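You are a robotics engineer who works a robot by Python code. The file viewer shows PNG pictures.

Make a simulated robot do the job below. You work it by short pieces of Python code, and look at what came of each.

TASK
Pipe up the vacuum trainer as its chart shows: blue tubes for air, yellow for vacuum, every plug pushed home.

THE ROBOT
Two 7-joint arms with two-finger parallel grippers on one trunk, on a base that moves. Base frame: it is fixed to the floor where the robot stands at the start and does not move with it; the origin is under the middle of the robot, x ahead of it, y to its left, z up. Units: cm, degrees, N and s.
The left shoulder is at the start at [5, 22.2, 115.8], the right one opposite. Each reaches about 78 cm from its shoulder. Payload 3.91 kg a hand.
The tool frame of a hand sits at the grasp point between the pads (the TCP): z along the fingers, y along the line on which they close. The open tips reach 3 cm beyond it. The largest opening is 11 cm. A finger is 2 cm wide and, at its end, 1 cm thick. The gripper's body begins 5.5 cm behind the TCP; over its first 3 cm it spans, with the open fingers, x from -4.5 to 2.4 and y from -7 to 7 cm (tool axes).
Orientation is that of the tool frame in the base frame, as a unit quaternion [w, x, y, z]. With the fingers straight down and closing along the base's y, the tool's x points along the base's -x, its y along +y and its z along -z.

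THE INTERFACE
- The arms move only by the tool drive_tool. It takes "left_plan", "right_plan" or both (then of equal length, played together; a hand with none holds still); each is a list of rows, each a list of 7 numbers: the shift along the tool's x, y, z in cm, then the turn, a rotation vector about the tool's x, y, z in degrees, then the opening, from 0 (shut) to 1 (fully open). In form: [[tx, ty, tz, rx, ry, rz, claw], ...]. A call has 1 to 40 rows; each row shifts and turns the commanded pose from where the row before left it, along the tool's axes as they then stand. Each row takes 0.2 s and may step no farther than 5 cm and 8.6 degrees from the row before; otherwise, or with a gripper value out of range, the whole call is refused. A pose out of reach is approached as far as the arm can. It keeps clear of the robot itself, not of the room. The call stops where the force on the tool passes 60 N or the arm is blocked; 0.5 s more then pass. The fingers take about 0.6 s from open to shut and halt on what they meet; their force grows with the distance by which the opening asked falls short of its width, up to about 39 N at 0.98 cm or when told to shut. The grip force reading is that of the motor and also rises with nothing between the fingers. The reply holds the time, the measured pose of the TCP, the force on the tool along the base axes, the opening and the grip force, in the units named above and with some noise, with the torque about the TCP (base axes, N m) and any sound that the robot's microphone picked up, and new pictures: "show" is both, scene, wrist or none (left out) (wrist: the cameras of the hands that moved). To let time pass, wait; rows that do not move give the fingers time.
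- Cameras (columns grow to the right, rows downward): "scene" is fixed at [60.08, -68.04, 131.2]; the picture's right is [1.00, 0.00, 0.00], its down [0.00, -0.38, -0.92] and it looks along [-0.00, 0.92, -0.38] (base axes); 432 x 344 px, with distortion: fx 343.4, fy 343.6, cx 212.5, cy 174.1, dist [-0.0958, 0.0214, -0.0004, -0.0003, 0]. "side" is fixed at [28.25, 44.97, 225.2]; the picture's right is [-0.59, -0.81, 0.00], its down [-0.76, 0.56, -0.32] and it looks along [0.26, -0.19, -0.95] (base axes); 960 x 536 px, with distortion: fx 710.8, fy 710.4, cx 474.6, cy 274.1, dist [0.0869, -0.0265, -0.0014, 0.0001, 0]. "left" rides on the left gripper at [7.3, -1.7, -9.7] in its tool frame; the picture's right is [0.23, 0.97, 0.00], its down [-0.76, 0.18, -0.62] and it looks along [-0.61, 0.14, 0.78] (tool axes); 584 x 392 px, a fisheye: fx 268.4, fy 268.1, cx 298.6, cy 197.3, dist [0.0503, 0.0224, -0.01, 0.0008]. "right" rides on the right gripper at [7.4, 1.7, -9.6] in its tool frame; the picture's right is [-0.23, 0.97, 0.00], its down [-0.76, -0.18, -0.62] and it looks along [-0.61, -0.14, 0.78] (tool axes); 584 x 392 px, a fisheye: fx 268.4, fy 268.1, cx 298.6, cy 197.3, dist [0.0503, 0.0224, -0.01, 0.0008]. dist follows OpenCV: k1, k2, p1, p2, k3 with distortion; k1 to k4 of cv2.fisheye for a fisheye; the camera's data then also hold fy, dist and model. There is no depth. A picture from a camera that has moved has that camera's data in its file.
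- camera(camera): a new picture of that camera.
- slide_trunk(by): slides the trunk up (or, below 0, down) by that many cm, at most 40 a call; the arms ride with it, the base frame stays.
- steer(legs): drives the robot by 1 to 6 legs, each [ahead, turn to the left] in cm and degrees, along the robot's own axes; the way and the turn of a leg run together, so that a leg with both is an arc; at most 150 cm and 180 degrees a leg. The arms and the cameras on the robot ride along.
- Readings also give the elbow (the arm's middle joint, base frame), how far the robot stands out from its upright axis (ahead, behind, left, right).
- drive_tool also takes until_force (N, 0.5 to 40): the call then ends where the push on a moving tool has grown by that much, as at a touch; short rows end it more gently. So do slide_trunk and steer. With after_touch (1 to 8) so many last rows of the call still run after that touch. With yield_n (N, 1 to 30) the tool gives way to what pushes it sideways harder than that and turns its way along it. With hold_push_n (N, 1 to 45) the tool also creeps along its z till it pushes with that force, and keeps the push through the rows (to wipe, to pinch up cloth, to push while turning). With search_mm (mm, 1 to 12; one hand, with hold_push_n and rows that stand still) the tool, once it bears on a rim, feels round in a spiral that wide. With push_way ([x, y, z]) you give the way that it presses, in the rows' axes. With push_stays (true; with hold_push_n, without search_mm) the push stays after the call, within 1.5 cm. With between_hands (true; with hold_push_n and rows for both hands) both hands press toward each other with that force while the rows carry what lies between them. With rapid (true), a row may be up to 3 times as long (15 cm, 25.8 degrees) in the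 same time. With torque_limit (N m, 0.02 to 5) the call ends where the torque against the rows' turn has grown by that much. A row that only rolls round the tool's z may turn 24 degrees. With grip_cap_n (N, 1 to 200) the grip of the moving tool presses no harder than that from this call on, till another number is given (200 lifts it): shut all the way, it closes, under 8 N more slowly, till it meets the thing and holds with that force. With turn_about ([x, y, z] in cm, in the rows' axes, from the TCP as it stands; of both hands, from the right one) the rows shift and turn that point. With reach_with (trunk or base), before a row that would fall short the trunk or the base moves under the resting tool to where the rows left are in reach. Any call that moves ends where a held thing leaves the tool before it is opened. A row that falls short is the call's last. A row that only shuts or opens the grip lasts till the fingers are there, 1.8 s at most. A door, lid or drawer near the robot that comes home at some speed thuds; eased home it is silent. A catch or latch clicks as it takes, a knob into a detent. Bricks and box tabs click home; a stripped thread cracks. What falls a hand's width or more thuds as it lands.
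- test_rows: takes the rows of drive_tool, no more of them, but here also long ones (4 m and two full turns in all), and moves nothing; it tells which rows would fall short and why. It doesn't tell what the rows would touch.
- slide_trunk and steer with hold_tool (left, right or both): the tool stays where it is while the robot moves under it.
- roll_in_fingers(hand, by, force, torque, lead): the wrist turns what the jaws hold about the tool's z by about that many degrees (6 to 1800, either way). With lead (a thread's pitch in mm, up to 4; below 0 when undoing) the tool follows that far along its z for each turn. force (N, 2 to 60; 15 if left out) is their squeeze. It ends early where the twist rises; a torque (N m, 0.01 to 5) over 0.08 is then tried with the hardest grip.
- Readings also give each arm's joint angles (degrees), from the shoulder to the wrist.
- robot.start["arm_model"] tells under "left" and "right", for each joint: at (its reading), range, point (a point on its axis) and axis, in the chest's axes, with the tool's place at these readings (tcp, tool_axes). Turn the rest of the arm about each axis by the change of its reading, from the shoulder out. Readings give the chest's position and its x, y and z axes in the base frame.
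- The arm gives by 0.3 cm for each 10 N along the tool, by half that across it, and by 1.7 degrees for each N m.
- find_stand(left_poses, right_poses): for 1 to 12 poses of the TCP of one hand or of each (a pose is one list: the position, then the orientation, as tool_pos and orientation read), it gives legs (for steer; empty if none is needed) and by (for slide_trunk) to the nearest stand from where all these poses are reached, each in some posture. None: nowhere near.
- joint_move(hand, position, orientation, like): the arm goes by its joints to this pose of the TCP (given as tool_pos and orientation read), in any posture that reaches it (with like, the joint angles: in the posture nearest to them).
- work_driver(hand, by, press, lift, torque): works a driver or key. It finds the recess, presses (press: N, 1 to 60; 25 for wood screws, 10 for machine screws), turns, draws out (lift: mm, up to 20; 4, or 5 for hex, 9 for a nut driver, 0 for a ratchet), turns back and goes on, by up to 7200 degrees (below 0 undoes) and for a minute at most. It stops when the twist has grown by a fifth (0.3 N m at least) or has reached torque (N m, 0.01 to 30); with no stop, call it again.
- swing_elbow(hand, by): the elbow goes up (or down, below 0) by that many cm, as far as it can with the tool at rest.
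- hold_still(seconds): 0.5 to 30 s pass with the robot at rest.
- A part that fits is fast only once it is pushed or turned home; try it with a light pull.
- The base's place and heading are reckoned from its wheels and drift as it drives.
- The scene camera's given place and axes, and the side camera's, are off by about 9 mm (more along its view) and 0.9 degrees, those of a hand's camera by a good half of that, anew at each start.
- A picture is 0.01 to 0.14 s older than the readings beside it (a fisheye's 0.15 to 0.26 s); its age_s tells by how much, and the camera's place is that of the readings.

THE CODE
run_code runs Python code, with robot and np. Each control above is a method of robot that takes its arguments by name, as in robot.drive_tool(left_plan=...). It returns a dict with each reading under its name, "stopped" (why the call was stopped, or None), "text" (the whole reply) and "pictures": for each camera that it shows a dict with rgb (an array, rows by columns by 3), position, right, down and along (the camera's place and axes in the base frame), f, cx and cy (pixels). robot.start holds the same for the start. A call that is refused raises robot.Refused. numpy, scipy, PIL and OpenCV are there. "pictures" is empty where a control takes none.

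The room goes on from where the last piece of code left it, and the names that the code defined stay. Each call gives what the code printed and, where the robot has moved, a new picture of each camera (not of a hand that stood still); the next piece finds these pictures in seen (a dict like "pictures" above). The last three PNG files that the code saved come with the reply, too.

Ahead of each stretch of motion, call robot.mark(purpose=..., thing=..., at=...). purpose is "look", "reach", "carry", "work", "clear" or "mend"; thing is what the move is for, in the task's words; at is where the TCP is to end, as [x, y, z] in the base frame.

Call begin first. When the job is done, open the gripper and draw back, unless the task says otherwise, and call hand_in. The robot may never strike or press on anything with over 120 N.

Request:
begin()

```text
The code runs in /workdir/runs/start0.
t: 0.0
left_tool_pos: [37.03, 24.23, 125.82]
left_orientation: [0.0, -0.001, 1.0, 0.0]
left_contact_force: [0.5, -0.4, 0.2]
left_moment: [0.01, 0.0, -0.03]
left_opening: 10.97
left_grip_force: 0.0
left_joint angles: [-19.5, 139.7, 48.5, 92.9, 138.1, -101.4, 38.1]
left_elbow: [14.28, 40.3, 137.48]
right_tool_pos: [33.98, -3.63, 124.51]
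right_orientation: [0.0, 0.001, 1.0, 0.0]
right_contact_force: [0.8, -0.4, 0.8]
right_moment: [-0.01, 0.01, 0.04]
right_opening: 11.01
right_grip_force: 0.0
right_joint angles: [126.8, 18.8, -81.0, 90.2, 126.8, -108.3, 80.4]
right_elbow: [27.84, -29.64, 133.21]
trunk travel left (down, up): [-40.0, 8.2]
robot x, y, heading: [0.01, -0.21, -0.3]
stands out: [41.8, 29.3, 47.8, 36.1]
chest position: [0.08, -0.02, 115.82]
chest axes: [[1.0, 0.0, 0.0], [0.0, 1.0, 0.0], [0.0, 0.0, 1.0]]
at 0 s; pictures: scene, right, left, side
```

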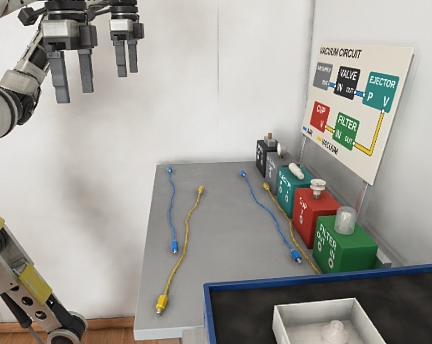

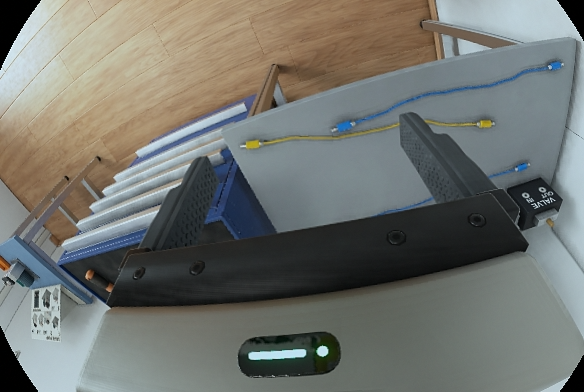

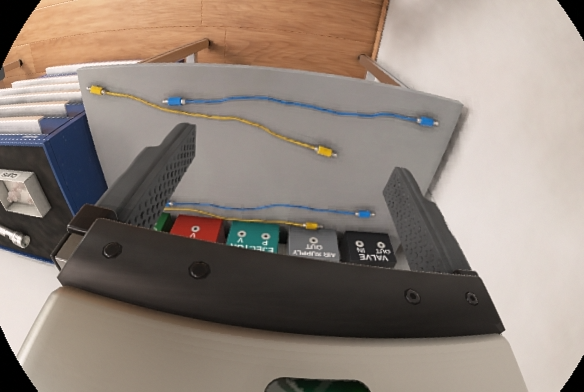

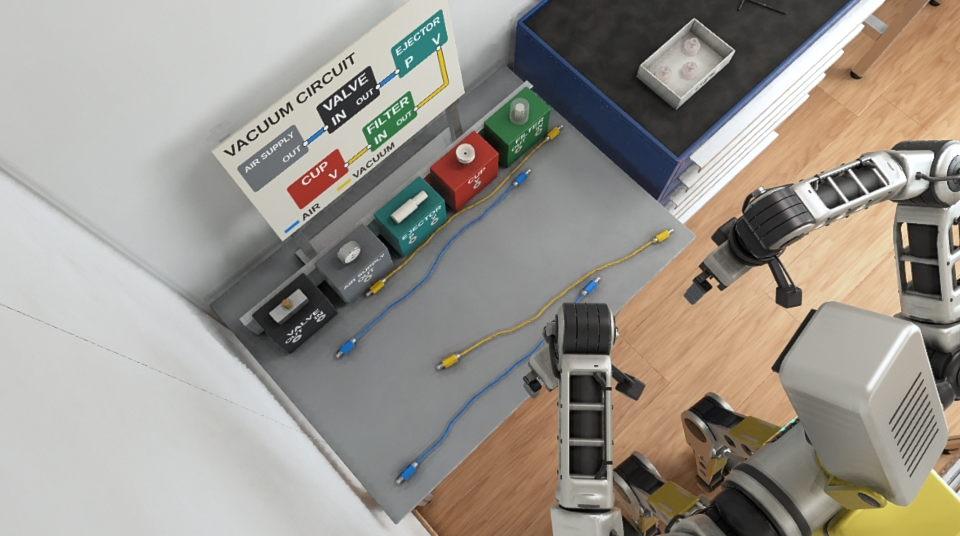

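```python
import cv2, os
from PIL import Image
print(os.getcwd())
S=robot.start
print(S.keys())
for k,v in S['pictures'].items():
    print(k,{a:(b if a!='rgb' else b.shape) for a,b in v.items()})
print(S['arm_model'])
def crop(pic,x0,y0,x1,y1,s,name):
    im=pic['rgb'] if isinstance(pic,dict) else pic
    c=cv2.resize(im[y0:y1,x0:x1],None,fx=s,fy=s,interpolation=cv2.INTER_CUBIC)
    Image.fromarray(c).save(name)
P0=S['pictures']
crop(P0['side'],200,0,600,380,3,'a.png')
crop(P0['scene'],220,30,432,300,4,'b.png')
crop(P0['left'],130,170,430,290,4,'c.png')
```

```text
/workdir/runs/start0
dict_keys(['stopped', 'text', 't', 'left_tool_pos', 'left_orientation', 'left_contact_force', 'left_moment', 'left_opening', 'left_grip_force', 'left_joint angles', 'left_elbow', 'right_tool_pos', 'right_orientation', 'right_contact_force', 'right_moment', 'right_opening', 'right_grip_force', 'right_joint angles', 'right_elbow', 'trunk travel left (down, up)', 'robot x, y, heading', 'stands out', 'chest position', 'chest axes', 'pictures', 'arm_model'])
scene {'position': array([ 60.08, -68.04, 131.2 ]), 'right': array([1.    , 0.0034, 0.    ]), 'down': array([ 0.0013, -0.384 , -0.9233]), 'along': array([-0.0031,  0.9233, -0.384 ]), 'f': 343.4, 'cx': 212.5, 'cy': 174.1, 'fy': 343.6, 'dist': array([-0.0958,  0.0214, -0.0004, -0.0003,  0.    ]), 'model': 'radial', 'age_s': 0.118, 'rgb': (344, 432, 3)}
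right {'position': array([ 26.49,  -1.65, 134.1 ]), 'right': array([2.277e-01, 9.738e-01, 6.000e-04]), 'down': array([ 0.7609, -0.1782,  0.6239]), 'along': array([ 0.6076, -0.1416, -0.7815]), 'f': 268.4, 'cx': 298.6, 'cy': 197.3, 'fy': 268.1, 'dist': array([ 0.0503,  0.0224, -0.01  ,  0.0008]), 'model': 'fisheye', 'age_s': 0.18, 'rgb': (392, 584, 3)}
left {'position': array([ 29.67,  22.45, 135.38]), 'right': array([-0.2272,  0.9739, -0.0014]), 'down': array([0.7605, 0.1782, 0.6244]), 'along': array([ 0.6084,  0.1407, -0.781 ]), 'f': 268.4, 'cx': 298.6, 'cy': 197.3, 'fy': 268.1, 'dist': array([ 0.0503,  0.0224, -0.01  ,  0.0008]), 'model': 'fisheye', 'age_s': 0.189, 'rgb': (392, 584, 3)}
side {'position': array([ 28.25,  44.97, 225.2 ]), 'right': array([-0.5924, -0.8056,  0.    ]), 'down': array([-0.7629,  0.5609, -0.3215]), 'along': array([ 0.259 , -0.1905, -0.9469]), 'f': 710.8, 'cx': 474.6, 'cy': 274.1, 'fy': 710.4, 'dist': array([ 0.0869, -0.0265, -0.0014,  0.0001,  0.    ]), 'model': 'radial', 'age_s': 0.097, 'rgb': (536, 960, 3)}
{'left': {'at': [-19.53, 139.65, 48.53, 92.9, 138.09, -101.43, 38.06], 'range': [[-66.0, 170.0], [-23.0, 147.0], [-147.0, 147.0], [2.0, 144.0], [-164.0, 164.0], [-115.0, 115.0], [-172.0, 172.0]], 'point': [[5.0, 15.78, 0.0], [5.0, 22.22, 0.0], [7.27, 28.0, 6.41], [14.16, 40.35, 21.85], [21.86, 36.03, 25.14], [36.99, 24.22, 29.04], [36.99, 24.21, 23.54]], 'axis': [[0.0, -1.0, 0.0], [0.9425, 0.0, -0.3343], [-0.2548, -0.6474, -0.7183], [0.5629, 0.5047, -0.6546], [-0.7724, 0.6031, -0.1992], [-0.6154, -0.7882, -0.0001], [-0.0008, 0.0006, 1.0]], 'slides': [False, False, False, False, False, False, False], 'tcp': [37.0, 24.21, 10.04], 'tool_axes': [[-1.0, -0.0013, -0.0008], [-0.0013, 1.0, -0.0006], [0.0008, -0.0006, -1.0]]}, 'right': {'at': [126.82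, 18.79, -80.96, 90.16, 126.78, -108.35, 80.39], 'range': [[-66.0, 170.0], [-23.0, 147.0], [-147.0, 147.0], [2.0, 144.0], [-164.0, 164.0], [-115.0, 115.0], [-172.0, 172.0]], 'point': [[5.0, -15.78, 0.0], [5.0, -22.22, 0.0], [11.77, -25.1, 5.07], [27.87, -29.94, 17.52], [30.85, -21.95, 21.56], [33.95, -3.62, 27.72], [33.95, -3.62, 22.22]], 'axis': [[0.0, -1.0, 0.0], [0.5993, 0.0, -0.8005], [0.7578, -0.322, 0.5674], [-0.6324, -0.1487, 0.7603], [0.1583, 0.9359, 0.3147], [0.986, -0.1668, -0.0001], [-0.0001, 0.0, -1.0]], 'slides': [False, False, False, False, False, False, False], 'tcp': [33.95, -3.62, 8.72], 'tool_axes': [[-1.0, -0.0001, 0.0001], [-0.0001, 1.0, 0.0], [-0.0001, 0.0, -1.0]]}}
at 0 s; pictures: a.png, b.png, c.png
```

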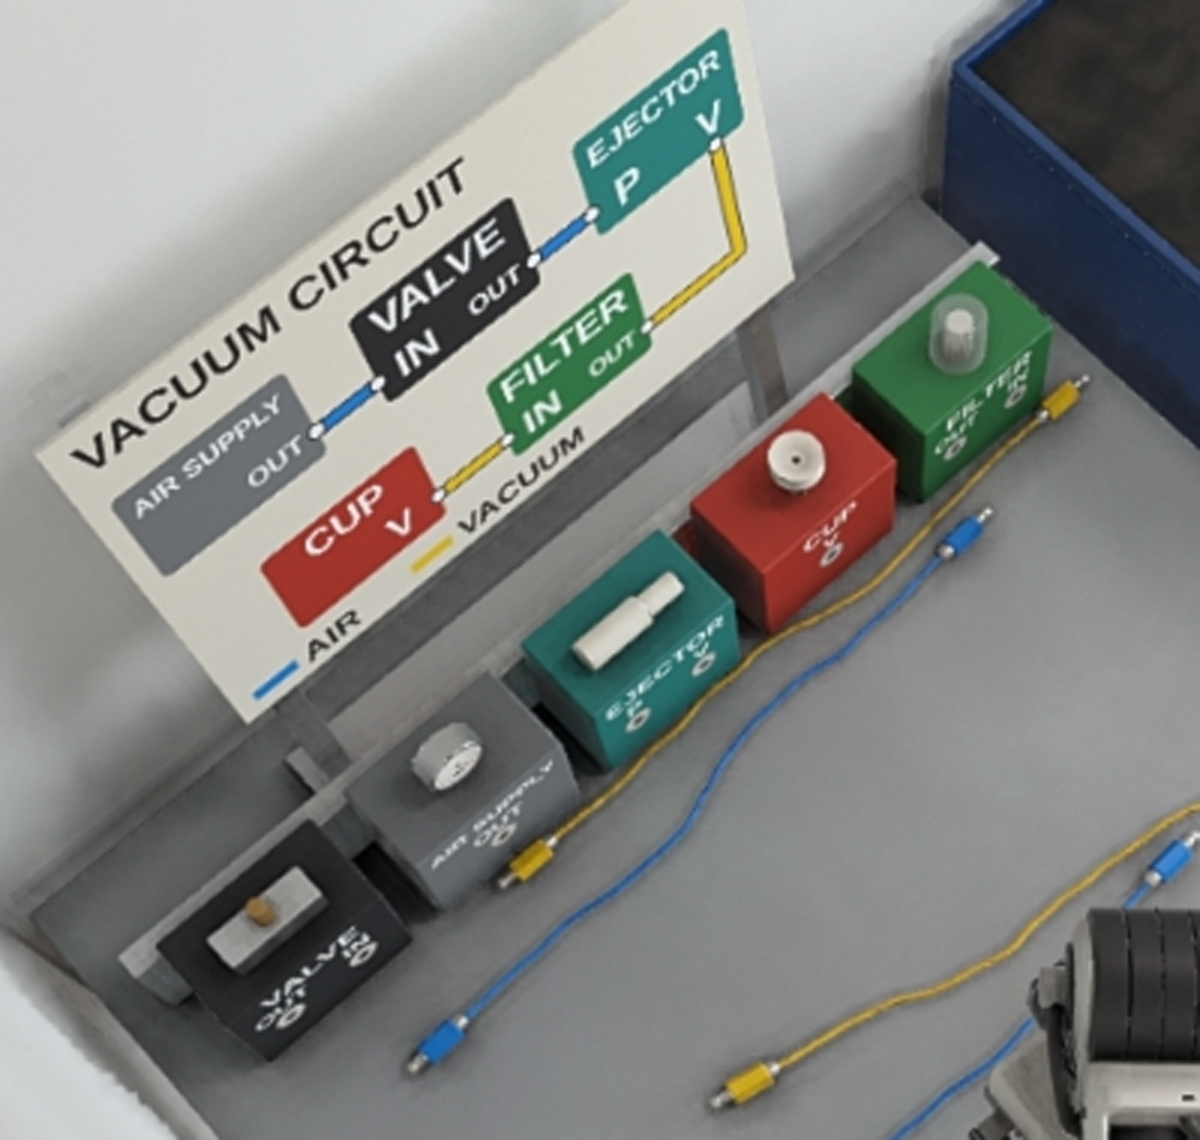

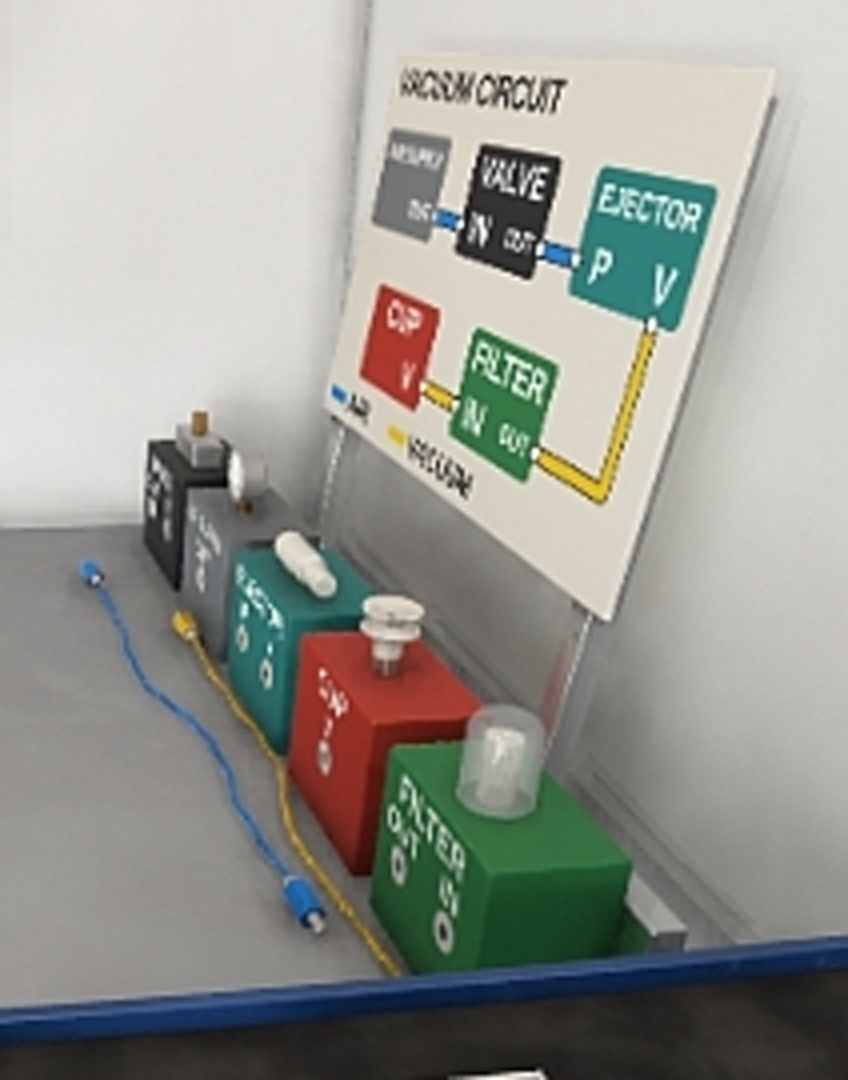

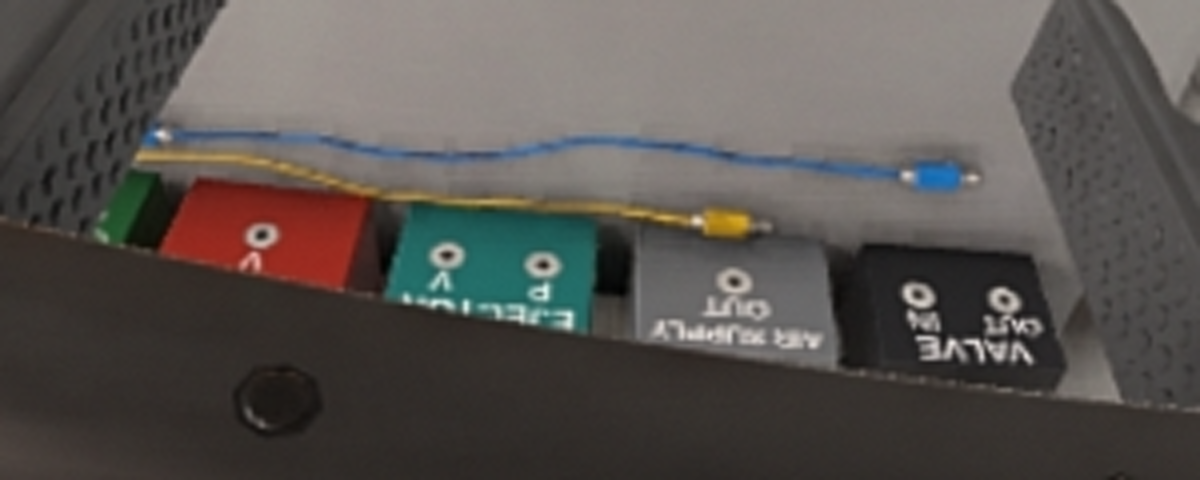

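```python
def ray(pic,u,v):
    K=np.array([[pic['f'],0,pic['cx']],[0,pic['fy'],pic['cy']],[0,0,1.]])
    p=np.array([[[u,v]]],float)
    if pic['model']=='fisheye':
        q=cv2.fisheye.undistortPoints(p,K,np.array(pic['dist'],float))[0,0]
    else:
        q=cv2.undistortPoints(p,K,np.array(pic['dist'],float))[0,0]
    d=q[0]*pic['right']+q[1]*pic['down']+pic['along']
    return np.array(pic['position'],float),d/np.linalg.norm(d)
def proj(pic,X):
    X=np.atleast_2d(np.array(X,float))
    R=np.array([pic['right'],pic['down'],pic['along']])
    c=(X-pic['position'])@R.T
    K=np.array([[pic['f'],0,pic['cx']],[0,pic['fy'],pic['cy']],[0,0,1.]])
    if pic['model']=='fisheye':
        r=np.hypot(c[:,0],c[:,1]);th=np.arctan2(r,c[:,2]);k=pic['dist']
        td=th*(1+k[0]*th**2+k[1]*th**4+k[2]*th**6+k[3]*th**8)
        s=td/np.maximum(r,1e-9)
        return np.c_[pic['f']*c[:,0]*s+pic['cx'],pic['fy']*c[:,1]*s+pic['cy']]
    return cv2.projectPoints(c[:,None,:],np.zeros(3),np.zeros(3),K,np.array(pic['dist'],float))[0][:,0]
def tri(obs):
    A=np.zeros((3,3));b=np.zeros(3);rs=[]
    for pic,u,v in obs:
        o,d=ray(pic,u,v);M=np.eye(3)-np.outer(d,d);A+=M;b+=M@o;rs.append((o,M))
    X=np.linalg.solve(A,b)
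    return X,[round(float(np.linalg.norm(M@(X-o))),2) for o,M in rs]
def onz(pic,u,v,z):
    o,d=ray(pic,u,v);return o+d*(z-o[2])/d[2]
def onx(pic,u,v,x):
    o,d=ray(pic,u,v);return o+d*(x-o[0])/d[0]
def tiles(items,name,h=14,s=10,cols=4):
    ims=[]
    for pic,u,v,lab in items:
        im=pic['rgb']
        u0=int(round(u));v0=int(round(v))
        pad=cv2.copyMakeBorder(im,h,h+1,h,h+1,cv2.BORDER_CONSTANT)
        c=pad[v0:v0+2*h+1,u0:u0+2*h+1]
        c=cv2.resize(c,None,fx=s,fy=s,interpolation=cv2.INTER_CUBIC).copy()
        cx=int((u-u0+h+.5)*s);cy=int((v-v0+h+.5)*s)
        cv2.drawMarker(c,(cx,cy),(255,0,255),cv2.MARKER_CROSS,9,1)
        cv2.putText(c,lab,(3,14),cv2.FONT_HERSHEY_SIMPLEX,.45,(255,0,0),1)
        ims.append(c)
    while len(ims)%cols: ims.append(np.zeros_like(ims[0]))
    G=np.vstack([np.hstack(ims[i:i+cols]) for i in range(0,len(ims),cols)])
    Image.fromarray(G).save(name)
def blob(pic,u,v,col,h=14):
    im=pic['rgb'];hsv=cv2.cvtColor(im,cv2.COLOR_RGB2HSV)
    if col=='b': m=(hsv[...,0]>98)&(hsv[...,0]<115)&(hsv[...,1]>130)&(hsv[...,2]>90)
    else: m=(hsv[...,0]>17)&(hsv[...,0]<32)&(hsv[...,1]>130)&(hsv[...,2]>90)
    m=cv2.morphologyEx(m.astype(np.uint8),cv2.MORPH_OPEN,np.ones((4,4),np.uint8))
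    n,l,st,c=cv2.connectedComponentsWithStats(m)
    d=np.hypot(c[1:,0]-u,c[1:,1]-v);i=np.argmin(d)+1
    return c[i],st[i,4]
# plug names: B1 near blue, Y1 near yellow, B2 far blue, Y2 far yellow ; L = +y end, R = -y end
G={'B1L':dict(side=(407,473),scene=(169,171),left=(427,121),right=(555,66)),
'B1R':dict(side=(591,286),scene=(174,246),left=(175,101),right=(345,127)),
'Y1L':dict(side=(450,361),scene=(201,189),left=(326,151),right=(485,124)),
'Y1R':dict(side=(662,236),scene=(162,301),left=(97,90),right=(253,144)),
'B2L':dict(side=(346,348),scene=(243,174),left=(365,213),right=(520,167)),
'B2R':dict(side=(521,178),scene=(295,255)),
'Y2L':dict(side=(377,287),scene=(266,186),left=(312,225)),
'Y2R':dict(side=(553,133))}
items=[]
for n,g in G.items():
    for c,(u,v) in g.items(): items.append((P0[c],u,v,n+c))
    if len(g)>1: print(n,*tri([(P0[c],u,v) for c,(u,v) in g.items()]))
tiles(items,'a.png',h=16,s=7,cols=6)
```

```text
B1L [42.49054074 52.19360688 83.96783047] [1.56, 1.62, 1.4, 1.34]
B1R [50.30182304  0.85704187 84.45291301] [2.0, 0.59, 0.56, 1.78]
Y1L [55.02081445 33.32618969 84.58488751] [1.78, 1.22, 1.12, 1.43]
Y1R [ 50.00722364 -18.24391182  84.44416351] [1.9, 0.35, 0.38, 1.66]
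B2L [69.93263738 48.37348869 83.82136439] [1.57, 1.29, 1.45, 1.3]
B2R [78.41149249 -4.4490772  85.07788519] [0.01, 0.01]
Y2L [77.10105781 35.73054266 84.35679795] [1.24, 0.66, 1.49]
at 0 s; pictures: a.png
```

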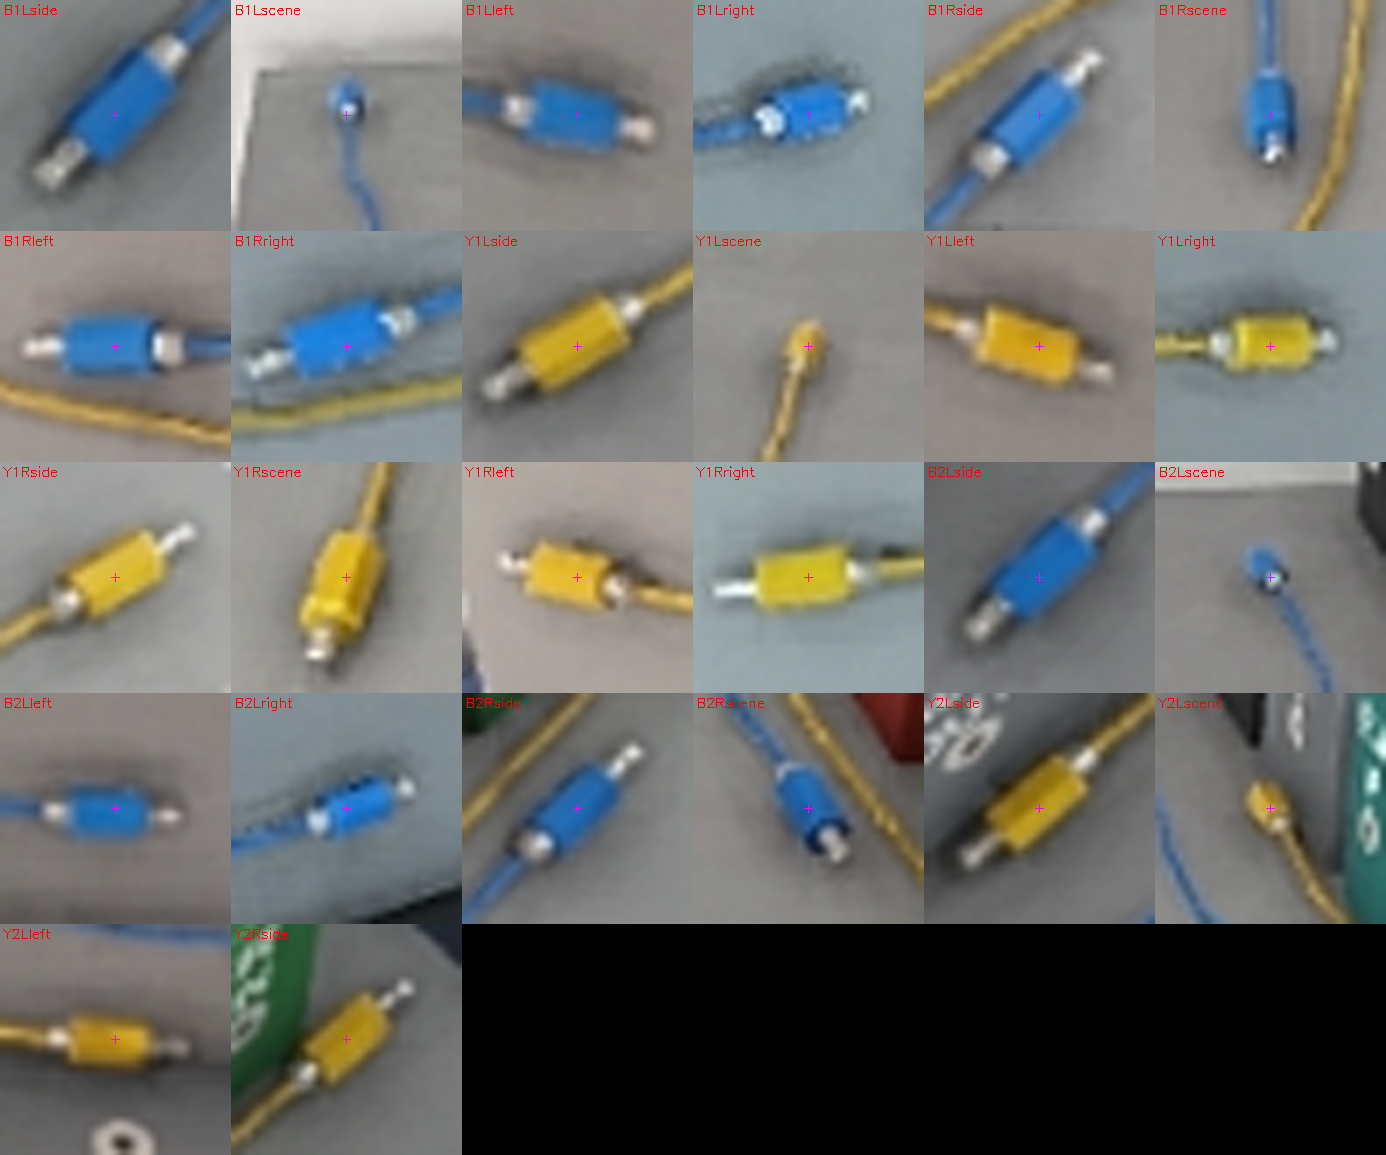

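```python
def avgcam(c,n=6):
    ps=[robot.camera(camera=c)['pictures'][c] for i in range(n)]
    p=dict(ps[-1]);p['rgb']=np.mean([q['rgb'].astype(float) for q in ps],0).round().astype(np.uint8)
    p['position']=np.mean([q['position'] for q in ps],0)
    return p
r=robot.camera(camera='left');print(r['text'])
A0={c:avgcam(c) for c in ['side','scene','left','right']}
for c in A0: print(c,A0[c]['position'],A0[c]['along'])
def gridcrop(pic,x0,y0,x1,y1,s,name,step=10):
    im=pic['rgb']
    c=cv2.resize(im[y0:y1,x0:x1],None,fx=s,fy=s,interpolation=cv2.INTER_CUBIC).copy()
    for x in range((x0//step+1)*step,x1,step):
        X=int((x-x0+.5)*s);cv2.line(c,(X,0),(X,8),(255,0,255),1);cv2.putText(c,str(x),(X-12,20),cv2.FONT_HERSHEY_SIMPLEX,.35,(255,0,255),1)
        for y in range((y0//step+1)*step,y1,step):
            cv2.circle(c,(X,int((y-y0+.5)*s)),1,(255,0,255),-1)
    for y in range((y0//step+1)*step,y1,step):
        Y=int((y-y0+.5)*s);cv2.putText(c,str(y),(0,Y+4),cv2.FONT_HERSHEY_SIMPLEX,.35,(255,0,255),1)
    Image.fromarray(c).save(name)
gridcrop(A0['side'],240,190,460,370,6,'a.png')
gridcrop(A0['side'],400,70,580,220,7,'b.png')
gridcrop(A0['scene'],235,125,385,290,7,'c.png')
```

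```text
taken
side [ 28.25  44.97 225.2 ] [ 0.259  -0.1905 -0.9469]
scene [ 60.08 -68.04 131.2 ] [-0.0031  0.9233 -0.384 ]
left [ 29.67  22.45 135.38] [ 0.6084  0.1407 -0.781 ]
right [ 26.49  -1.65 134.1 ] [ 0.6076 -0.1416 -0.7815]
at 0 s; pictures: a.png, b.png, c.png
```

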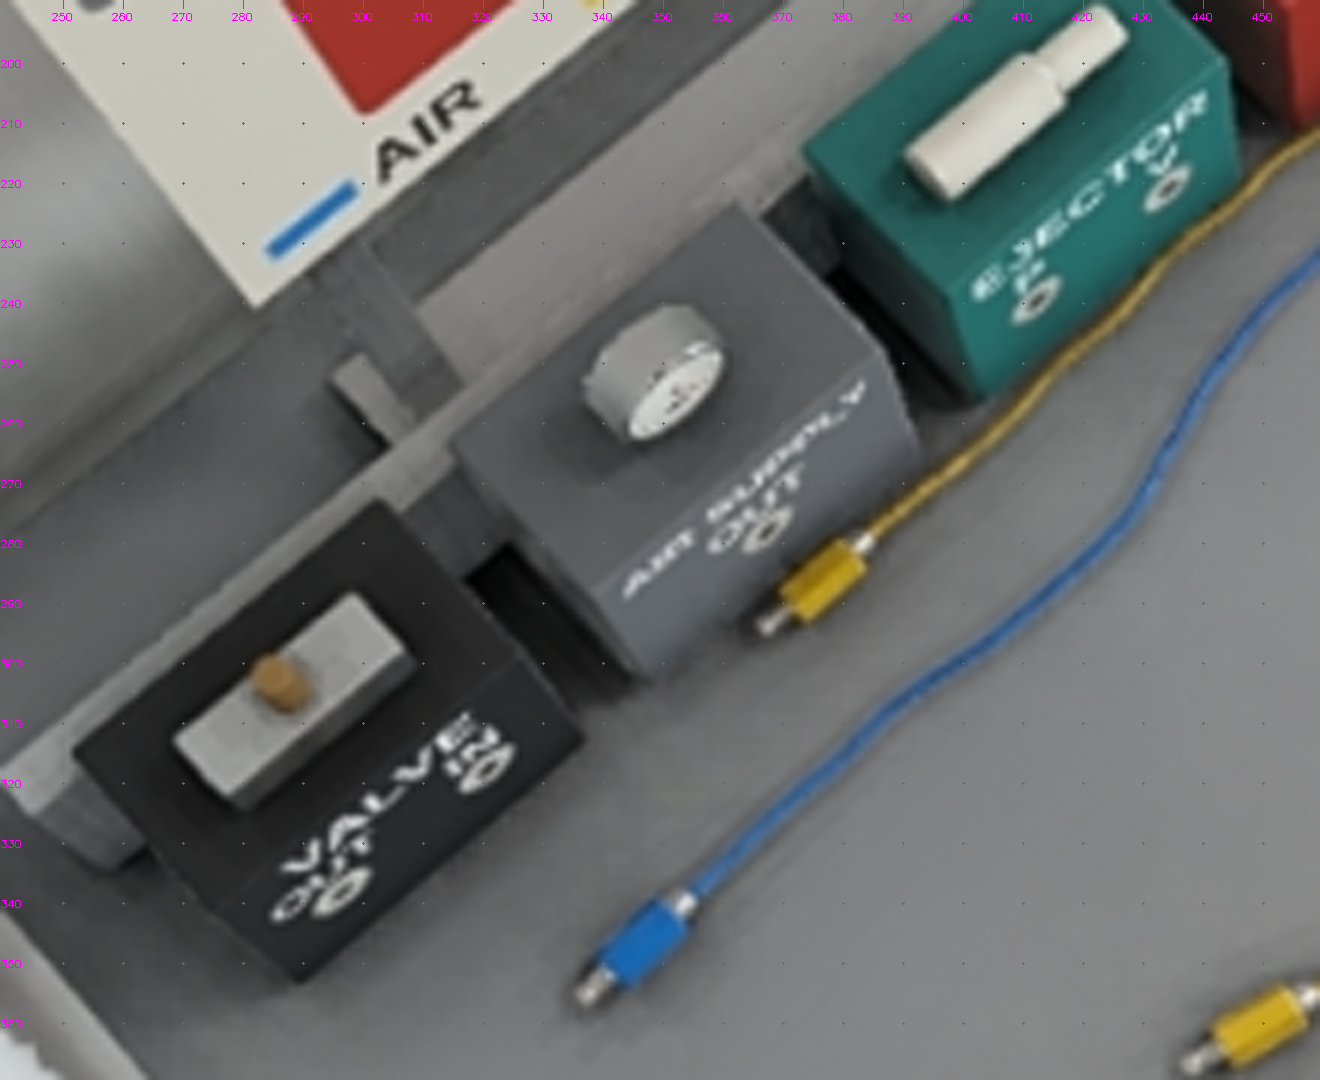

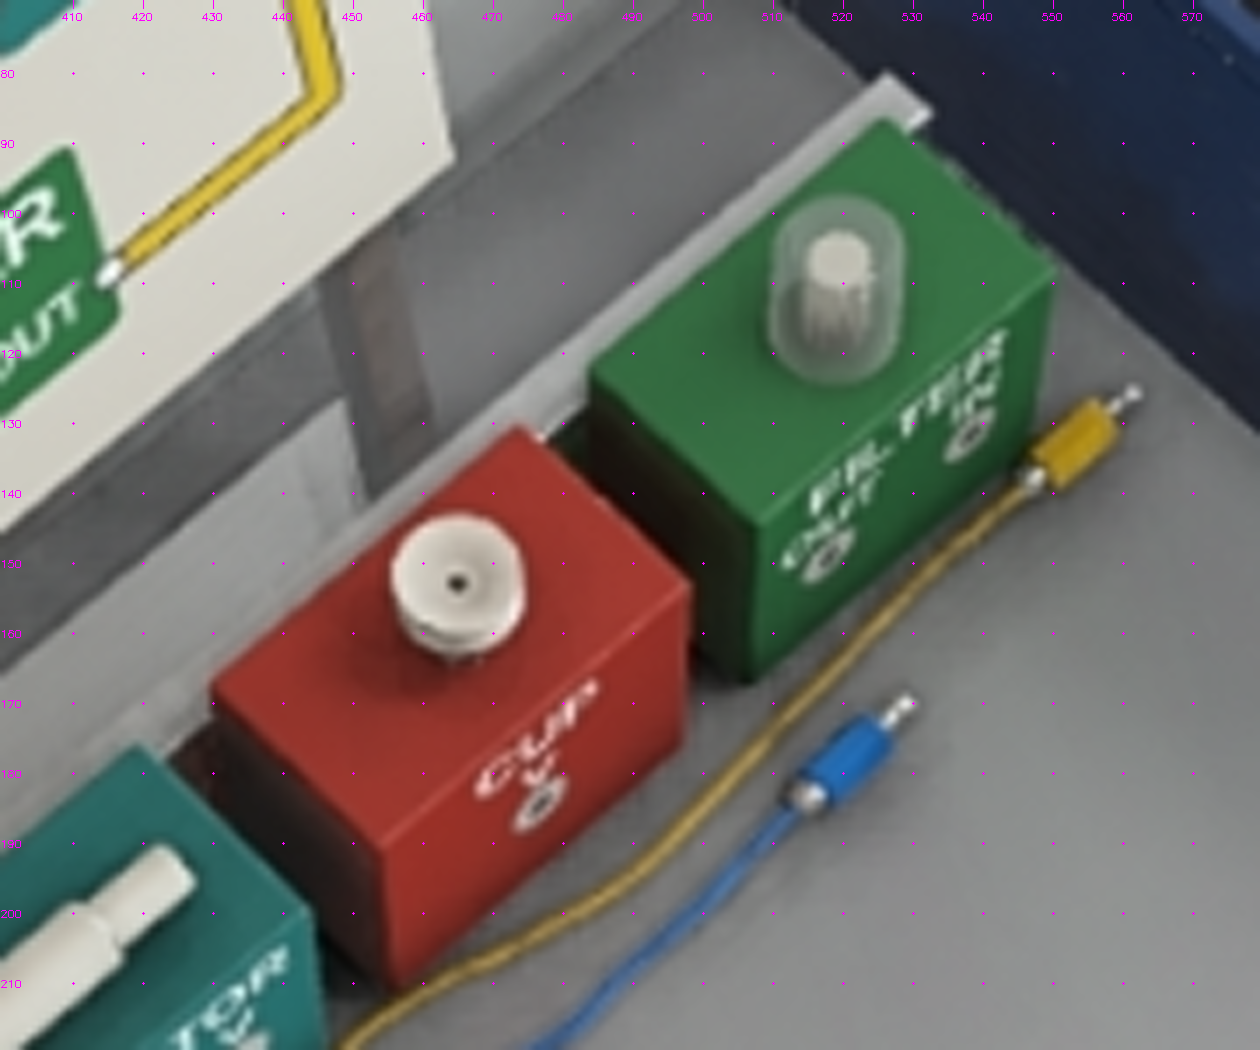

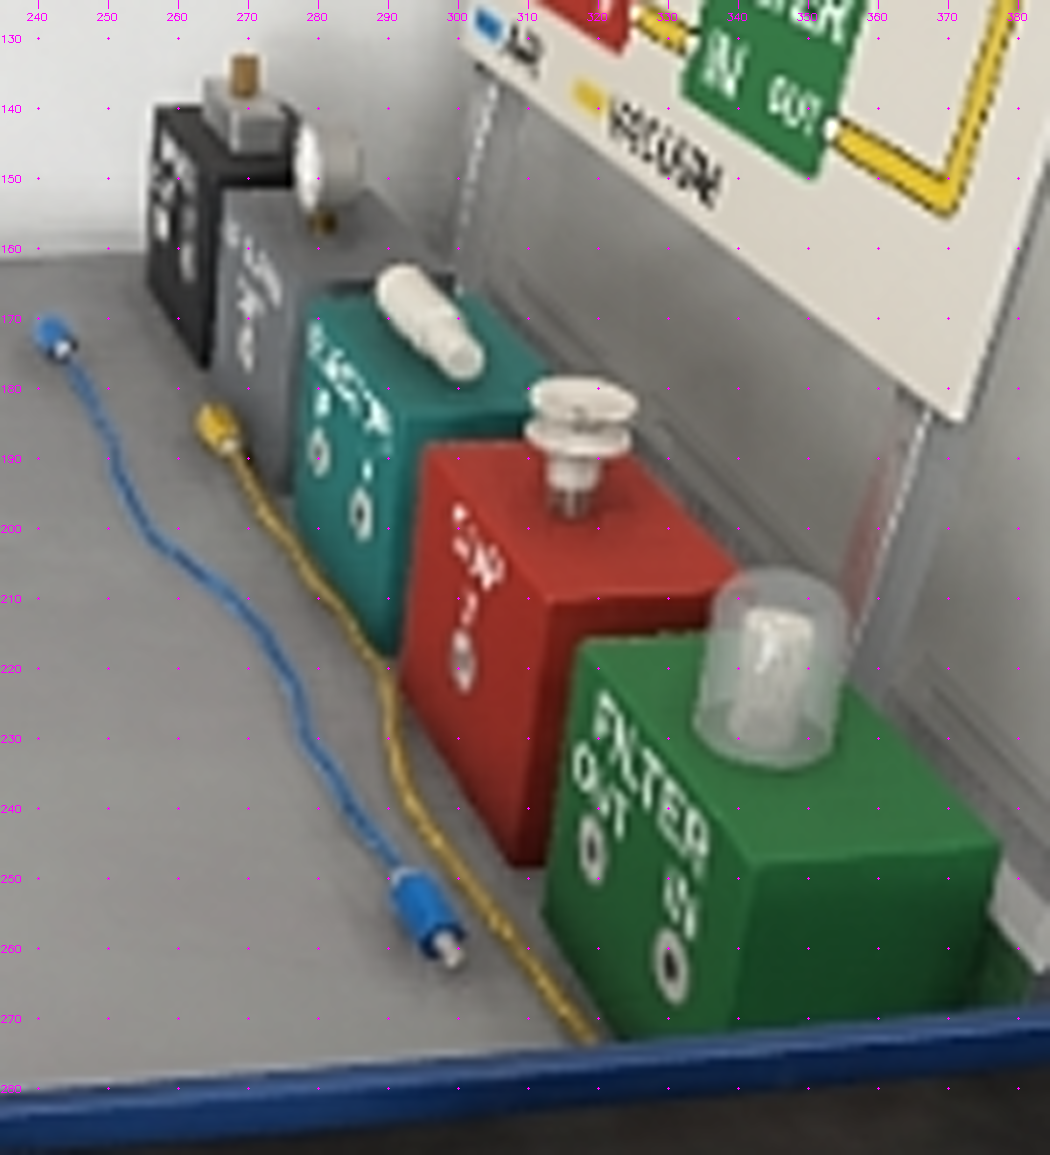

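```python
gridcrop(A0['left'],150,190,410,275,5,'a.png')
gridcrop(A0['right'],440,20,584,240,6,'b.png')
gridcrop(A0['left'],60,50,480,180,3,'c.png',step=20)
```

```text
at 0 s; pictures: a.png, b.png, c.png
```

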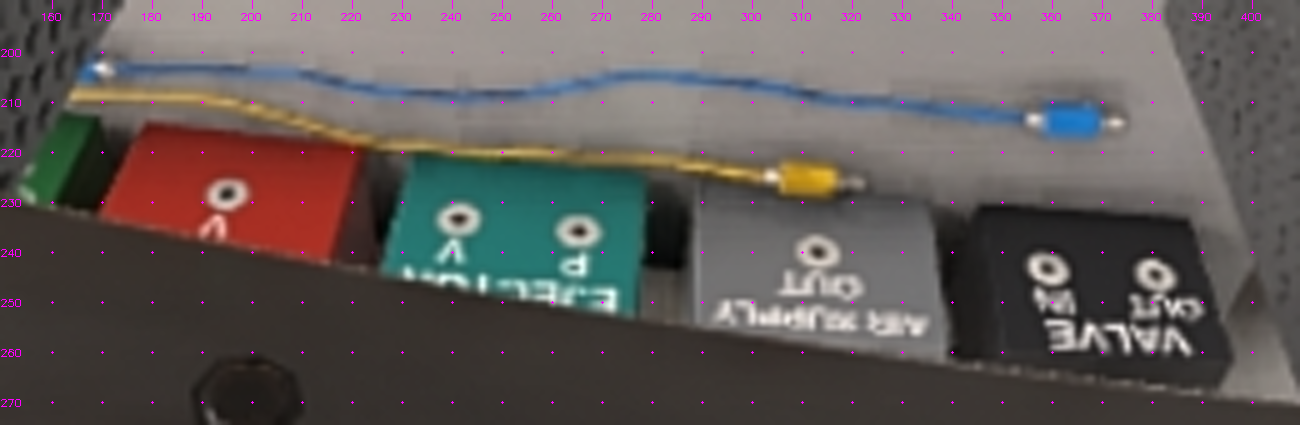

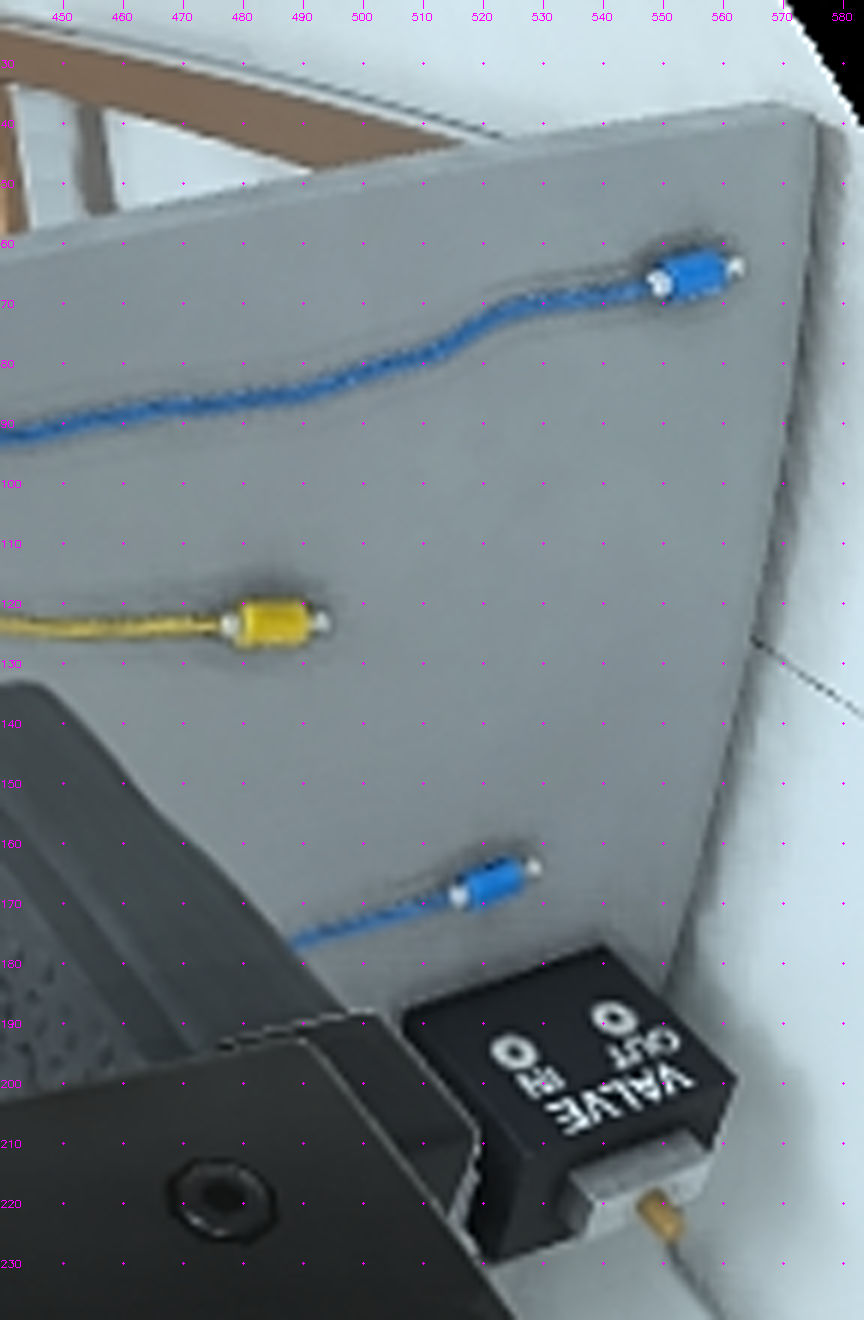

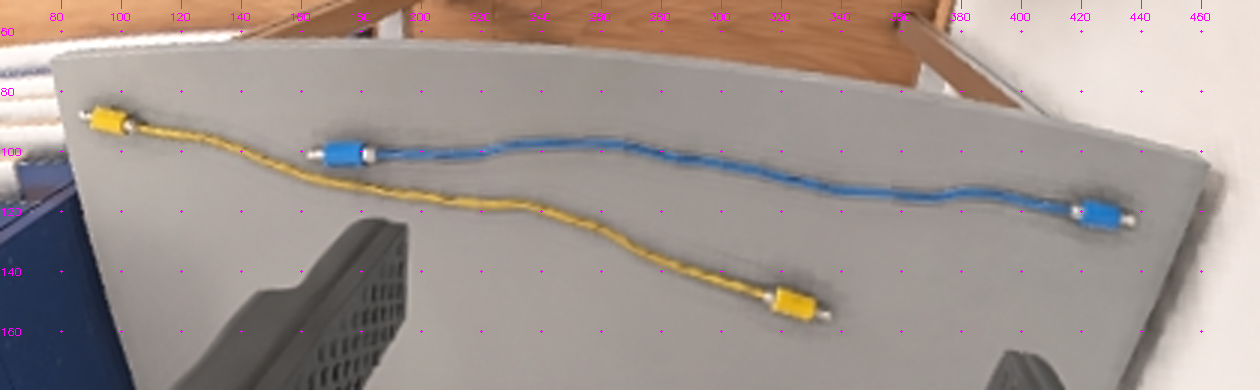

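```python
from scipy.spatial.transform import Rotation as Rot
from scipy.optimize import least_squares
def colcent(pic,u,v,col,h=10):
    im=pic['rgb'].astype(float);u0,v0=int(round(u)),int(round(v))
    c=im[v0-h:v0+h+1,u0-h:u0+h+1]
    s=(c[...,2]-c[...,0]) if col=='B' else (0.5*(c[...,0]+c[...,1])-c[...,2])
    s=cv2.resize(s,None,fx=4,fy=4,interpolation=cv2.INTER_CUBIC)
    bg=np.median(s);pk=np.percentile(s,97)
    m=(s>(bg+pk)/2).astype(np.uint8)
    m=cv2.morphologyEx(m,cv2.MORPH_OPEN,cv2.getStructuringElement(cv2.MORPH_ELLIPSE,(15,15)))
    n,l,st,ce=cv2.connectedComponentsWithStats(m)
    i=1+np.argmin(np.hypot(ce[1:,0]-4*h,ce[1:,1]-4*h))
    return u0-h+(ce[i,0]+.5)/4-.5, v0-h+(ce[i,1]+.5)/4-.5
OBS=[]  # (pic, cam, name, u, v, sigma)
for n,g in G.items():
    for c,(u,v) in g.items():
        uu,vv=colcent(A0[c],u,v,n[0],h=13)
        print(n,c,round(uu,1),round(vv,1))
        OBS.append((A0[c],c,n,uu,vv,1.0 if c=='scene' else .6))
PP={'V_OUT':dict(side=(296.3,338.0),left=(380.6,244.4),right=(541.9,189.0),scene=(257.8,156.5)),
'V_IN':dict(side=(320.6,317.3),left=(359.2,243.2),right=(525.0,194.8),scene=(261.4,162.0)),
'S_OUT':dict(side=(367.3,277.6),left=(313.1,239.8),scene=(269.7,174.3)),
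'E_P':dict(side=(412.0,239.4),left=(265.3,235.7),scene=(280.0,189.3)),
'E_V':dict(side=(433.8,220.8),left=(241.3,233.3),scene=(286.1,198.0)),
'C_V':dict(side=(476.6,184.3),left=(195.0,228.3),scene=(300.7,219.2)),
'F_OUT':dict(side=(517.7,149.0),scene=(319.1,245.8)),
'F_IN':dict(side=(537.9,131.7),scene=(330.6,262.5))}
for n,g in PP.items():
    for c,(u,v) in g.items(): OBS.append((A0[c],c,n,u,v,.4))
CC={'Ftop1':dict(side=(508,144.5),scene=(317.3,216.5)),'Ftop2':dict(side=(550.3,108.2),scene=(342.3,248)),'Ftop3':dict(side=(526,86.3),scene=(377.3,245.3)),
'Ctop1':dict(side=(454.3,190.3),scene=(295.3,188)),'Ctop2':dict(side=(498.3,152.8),scene=(312.8,210)),
'Vtop1':dict(side=(274.7,340),scene=(256.7,139.7),right=(562.3,199)),
'Vbot1':dict(side=(289.3,353.3),left=(387.6,233),right=(540,176.8)),
'Vbot2':dict(side=(336.8,312.5),left=(345,230.6),right=(506.8,188),scene=(263.6,177.3)),
'Cbot1':dict(side=(456,210.7),left=(221.8,218.6),scene=(292,224))}
for n,g in CC.items():
    for c,(u,v) in g.items(): OBS.append((A0[c],c,n,u,v,.9))
CAMS=['side','scene','left','right']
CORR={c:np.zeros(6) for c in CAMS}
def fix(pic,c,d=None):
    d=CORR[c] if d is None else d
    R=np.array([pic['right'],pic['down'],pic['along']]).T
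    U,_,Vt=np.linalg.svd(R);R=U@Vt
    q=dict(pic);q['position']=np.array(pic['position'])+R@d[:3]
    R2=R@Rot.from_rotvec(np.radians(d[3:])).as_matrix()
    q['right'],q['down'],q['along']=R2.T
    return q
PTS={}
def bundle(extra=None,verbose=True):
    names=sorted({o[2] for o in OBS if sum(p[2]==o[2] for p in OBS)>1})
    X0=[PTS[n] if n in PTS else tri([(fix(o[0],o[1]),o[3],o[4]) for o in OBS if o[2]==n])[0] for n in names]
    x0=np.r_[np.concatenate([CORR[c] for c in CAMS]),np.ravel(X0)]
    groups={}
    for o in OBS:
        if o[2] in names: groups.setdefault(id(o[0]),[]).append(o)
    def f(x):
        r=[];X=dict(zip(names,x[24:].reshape(-1,3)))
        for g in groups.values():
            c=g[0][1];i=CAMS.index(c);p=fix(g[0][0],c,x[6*i:6*i+6])
            uv=proj(p,[X[o[2]] for o in g])
            r.append(((uv-np.array([[o[3],o[4]] for o in g]))/np.array([o[5] for o in g])[:,None]).ravel())
        for i,c in enumerate(CAMS):
            s=np.array([.55,.55,.9,.55,.55,.55])*(1 if i<2 else .55)
            r.append(x[6*i:6*i+6]/s)
        if extra: r.append(extra(X))
        return np.concatenate(r)
    s=least_squares(f,x0,loss='soft_l1',f_scale=2)
    for i,c in enumerate(CAMS): CORR[c]=s.x[6*i:6*i+6]
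    for n,X in zip(names,s.x[24:].reshape(-1,3)): PTS[n]=X
    cov=np.linalg.inv(s.jac.T@s.jac);sd=np.sqrt(np.diag(cov))
    if verbose:
        print('rms',np.sqrt(np.mean(s.fun**2)))
        for i,c in enumerate(CAMS): print(c,CORR[c].round(2),sd[6*i:6*i+6].round(2))
        for j,n in enumerate(names): print(n,PTS[n].round(2),sd[24+3*j:27+3*j].round(2))
    return s
np.set_printoptions(suppress=True,precision=3,linewidth=160)
def ex(X):
    z=[X[n][2] for n in G if n in X];pz=[X[n][2] for n in PP]
    return np.r_[(z-np.mean(z))/.08,(pz-np.mean(pz))/.5]
s=bundle(ex)
```

```text
B1L side 407.8 471.6
B1L scene 169.0 168.9
B1L left 426.4 121.1
B1L right 555.5 65.2
B1R side 590.3 286.3
B1R scene 173.7 245.0
B1R left 173.9 100.7
B1R right 343.9 125.8
Y1L side 449.5 360.4
Y1L scene 200.4 189.3
Y1L left 324.5 151.0
Y1L right 485.3 123.4
Y1R side 662.4 235.4
Y1R scene 161.5 301.6
Y1R left 95.6 89.7
Y1R right 252.3 144.1
B2L side 346.7 346.7
B2L scene 241.9 172.0
B2L left 363.9 213.8
B2L right 521.7 166.7
B2R side 521.0 177.8
B2R scene 294.8 253.8
Y2L side 376.8 286.2
Y2L scene 265.6 185.7
Y2L left 311.1 225.2
Y2R side 553.2 132.7
rms 0.3694507898501458
side [-0.15  0.35 -0.1  -0.47 -0.65  0.48] [0.51 0.53 0.7  0.23 0.23 0.21]
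scene [-0.21 -0.03  0.72  0.73 -0.36  0.16] [0.43 0.41 0.6  0.18 0.23 0.32]
left [ 0.2  -0.14  0.49  0.41  0.07 -0.15] [0.28 0.26 0.33 0.25 0.22 0.18]
right [-0.35  0.43 -0.15 -0.48 -0.05  0.24] [0.29 0.3  0.36 0.29 0.22 0.2 ]
B1L [42.3  52.82 85.02] [0.38 0.45 0.5 ]
B1R [49.93  1.79 85.03] [0.36 0.3  0.49]
B2L [69.41 48.91 85.02] [0.48 0.44 0.5 ]
B2R [77.96 -1.93 85.02] [0.48 0.36 0.5 ]
C_V [81.11  7.66 88.68] [0.48 0.33 0.48]
Cbot1 [80.61 13.63 83.89] [0.51 0.36 0.56]
Ctop1 [80.49 13.66 94.52] [0.49 0.36 0.5 ]
Ctop2 [81.88  1.51 94.48] [0.49 0.37 0.48]
E_P [79.07 25.7  88.72] [0.48 0.35 0.49]
E_V [79.73 19.7  88.73] [0.48 0.33 0.49]
F_IN [ 83.16 -10.28  88.66] [0.48 0.36 0.48]
F_OUT [82.45 -4.27 88.71] [0.48 0.35 0.48]
Ftop1 [82.21 -1.26 94.34] [0.49 0.37 0.48]
Ftop2 [ 83.66 -13.42  94.26] [0.49 0.39 0.48]
Ftop3 [ 90.86 -12.62  94.2 ] [0.53 0.4  0.48]
S_OUT [77.72 37.68 88.71] [0.49 0.38 0.5 ]
V_IN [76.4 49.7 88.7] [0.5  0.44 0.51]
V_OUT [75.71 55.74 88.69] [0.51 0.47 0.52]
Vbot1 [75.5  58.91 83.99] [0.56 0.53 0.63]
Vbot2 [77.   46.63 84.01] [0.53 0.45 0.59]
Vtop1 [75.64 58.77 94.41] [0.53 0.51 0.55]
Y1L [54.77 34.07 85.03] [0.39 0.36 0.5 ]
Y1R [ 49.64 -17.29  85.02] [0.36 0.36 0.49]
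Y2L [76.35 36.94 85.01] [0.51 0.39 0.5 ]
at 0 s; pictures: none, as the robot has not moved
```

```python
F={c:fix(A0[c],c) for c in CAMS}
PTS['Y2R']=onz(F['side'],553.2,132.7,85.02);print(PTS['Y2R'])
ang=np.arctan2(PTS['F_IN'][0]-PTS['V_OUT'][0],PTS['V_OUT'][1]-PTS['F_IN'][1]);print(np.degrees(ang))
U=np.array([np.cos(ang),np.sin(ang),0]);V=np.array([-np.sin(ang),np.cos(ang),0]);Z=np.array([0,0,1.])
O=PTS['E_V']*[1,1,0]
def loc(X): X=np.array(X)-O;return np.array([X@U,X@V,X@Z]).T
for n in list(G)+list(PP): print(n,loc(PTS[n]).round(1))
for n,(u,v) in dict(tFL=(396,523),tFR=(695,236),tBL=(210,305),tBR=(507,66)).items():
    X=onz(F['side'],u,v,84);print(n,X.round(1),loc(X).round(1))
gridcrop(A0['scene'],0,0,216,344,4,'a.png',step=20)
gridcrop(A0['side'],480,120,960,536,3,'b.png',step=20)
gridcrop(A0['side'],0,200,520,536,2,'c.png',step=20)
```

```text
[ 82.357 -14.28   85.02 ]
6.432502812374571
B1L [-33.5  37.1  85. ]
B1R [-31.6 -14.5  85. ]
Y1L [-23.2  17.1  85. ]
Y1R [-34.1 -33.4  85. ]
B2L [-7.  30.2 85. ]
B2R [ -4.2 -21.3  85. ]
Y2L [-1.4 17.5 85. ]
Y2R [ -1.2 -34.1  85. ]
V_OUT [ 0.  36.3 88.7]
V_IN [ 0.  30.2 88.7]
S_OUT [ 0.  18.1 88.7]
E_P [ 0.   6.  88.7]
E_V [ 0.   0.  88.7]
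C_V [  0.  -12.1  88.7]
F_OUT [  0.  -24.1  88.7]
F_IN [  0.  -30.2  88.7]
tFL [36.2 59.8 84. ] [-38.8  44.8  84. ]
tFR [ 45.6 -23.1  84. ] [-38.7 -38.7  84. ]
tBL [93.8 66.4 84. ] [19.2 44.9 84. ]
tBR [102.6 -16.9  84. ] [ 18.6 -38.9  84. ]
at 0 s; pictures: a.png, b.png, c.png
```

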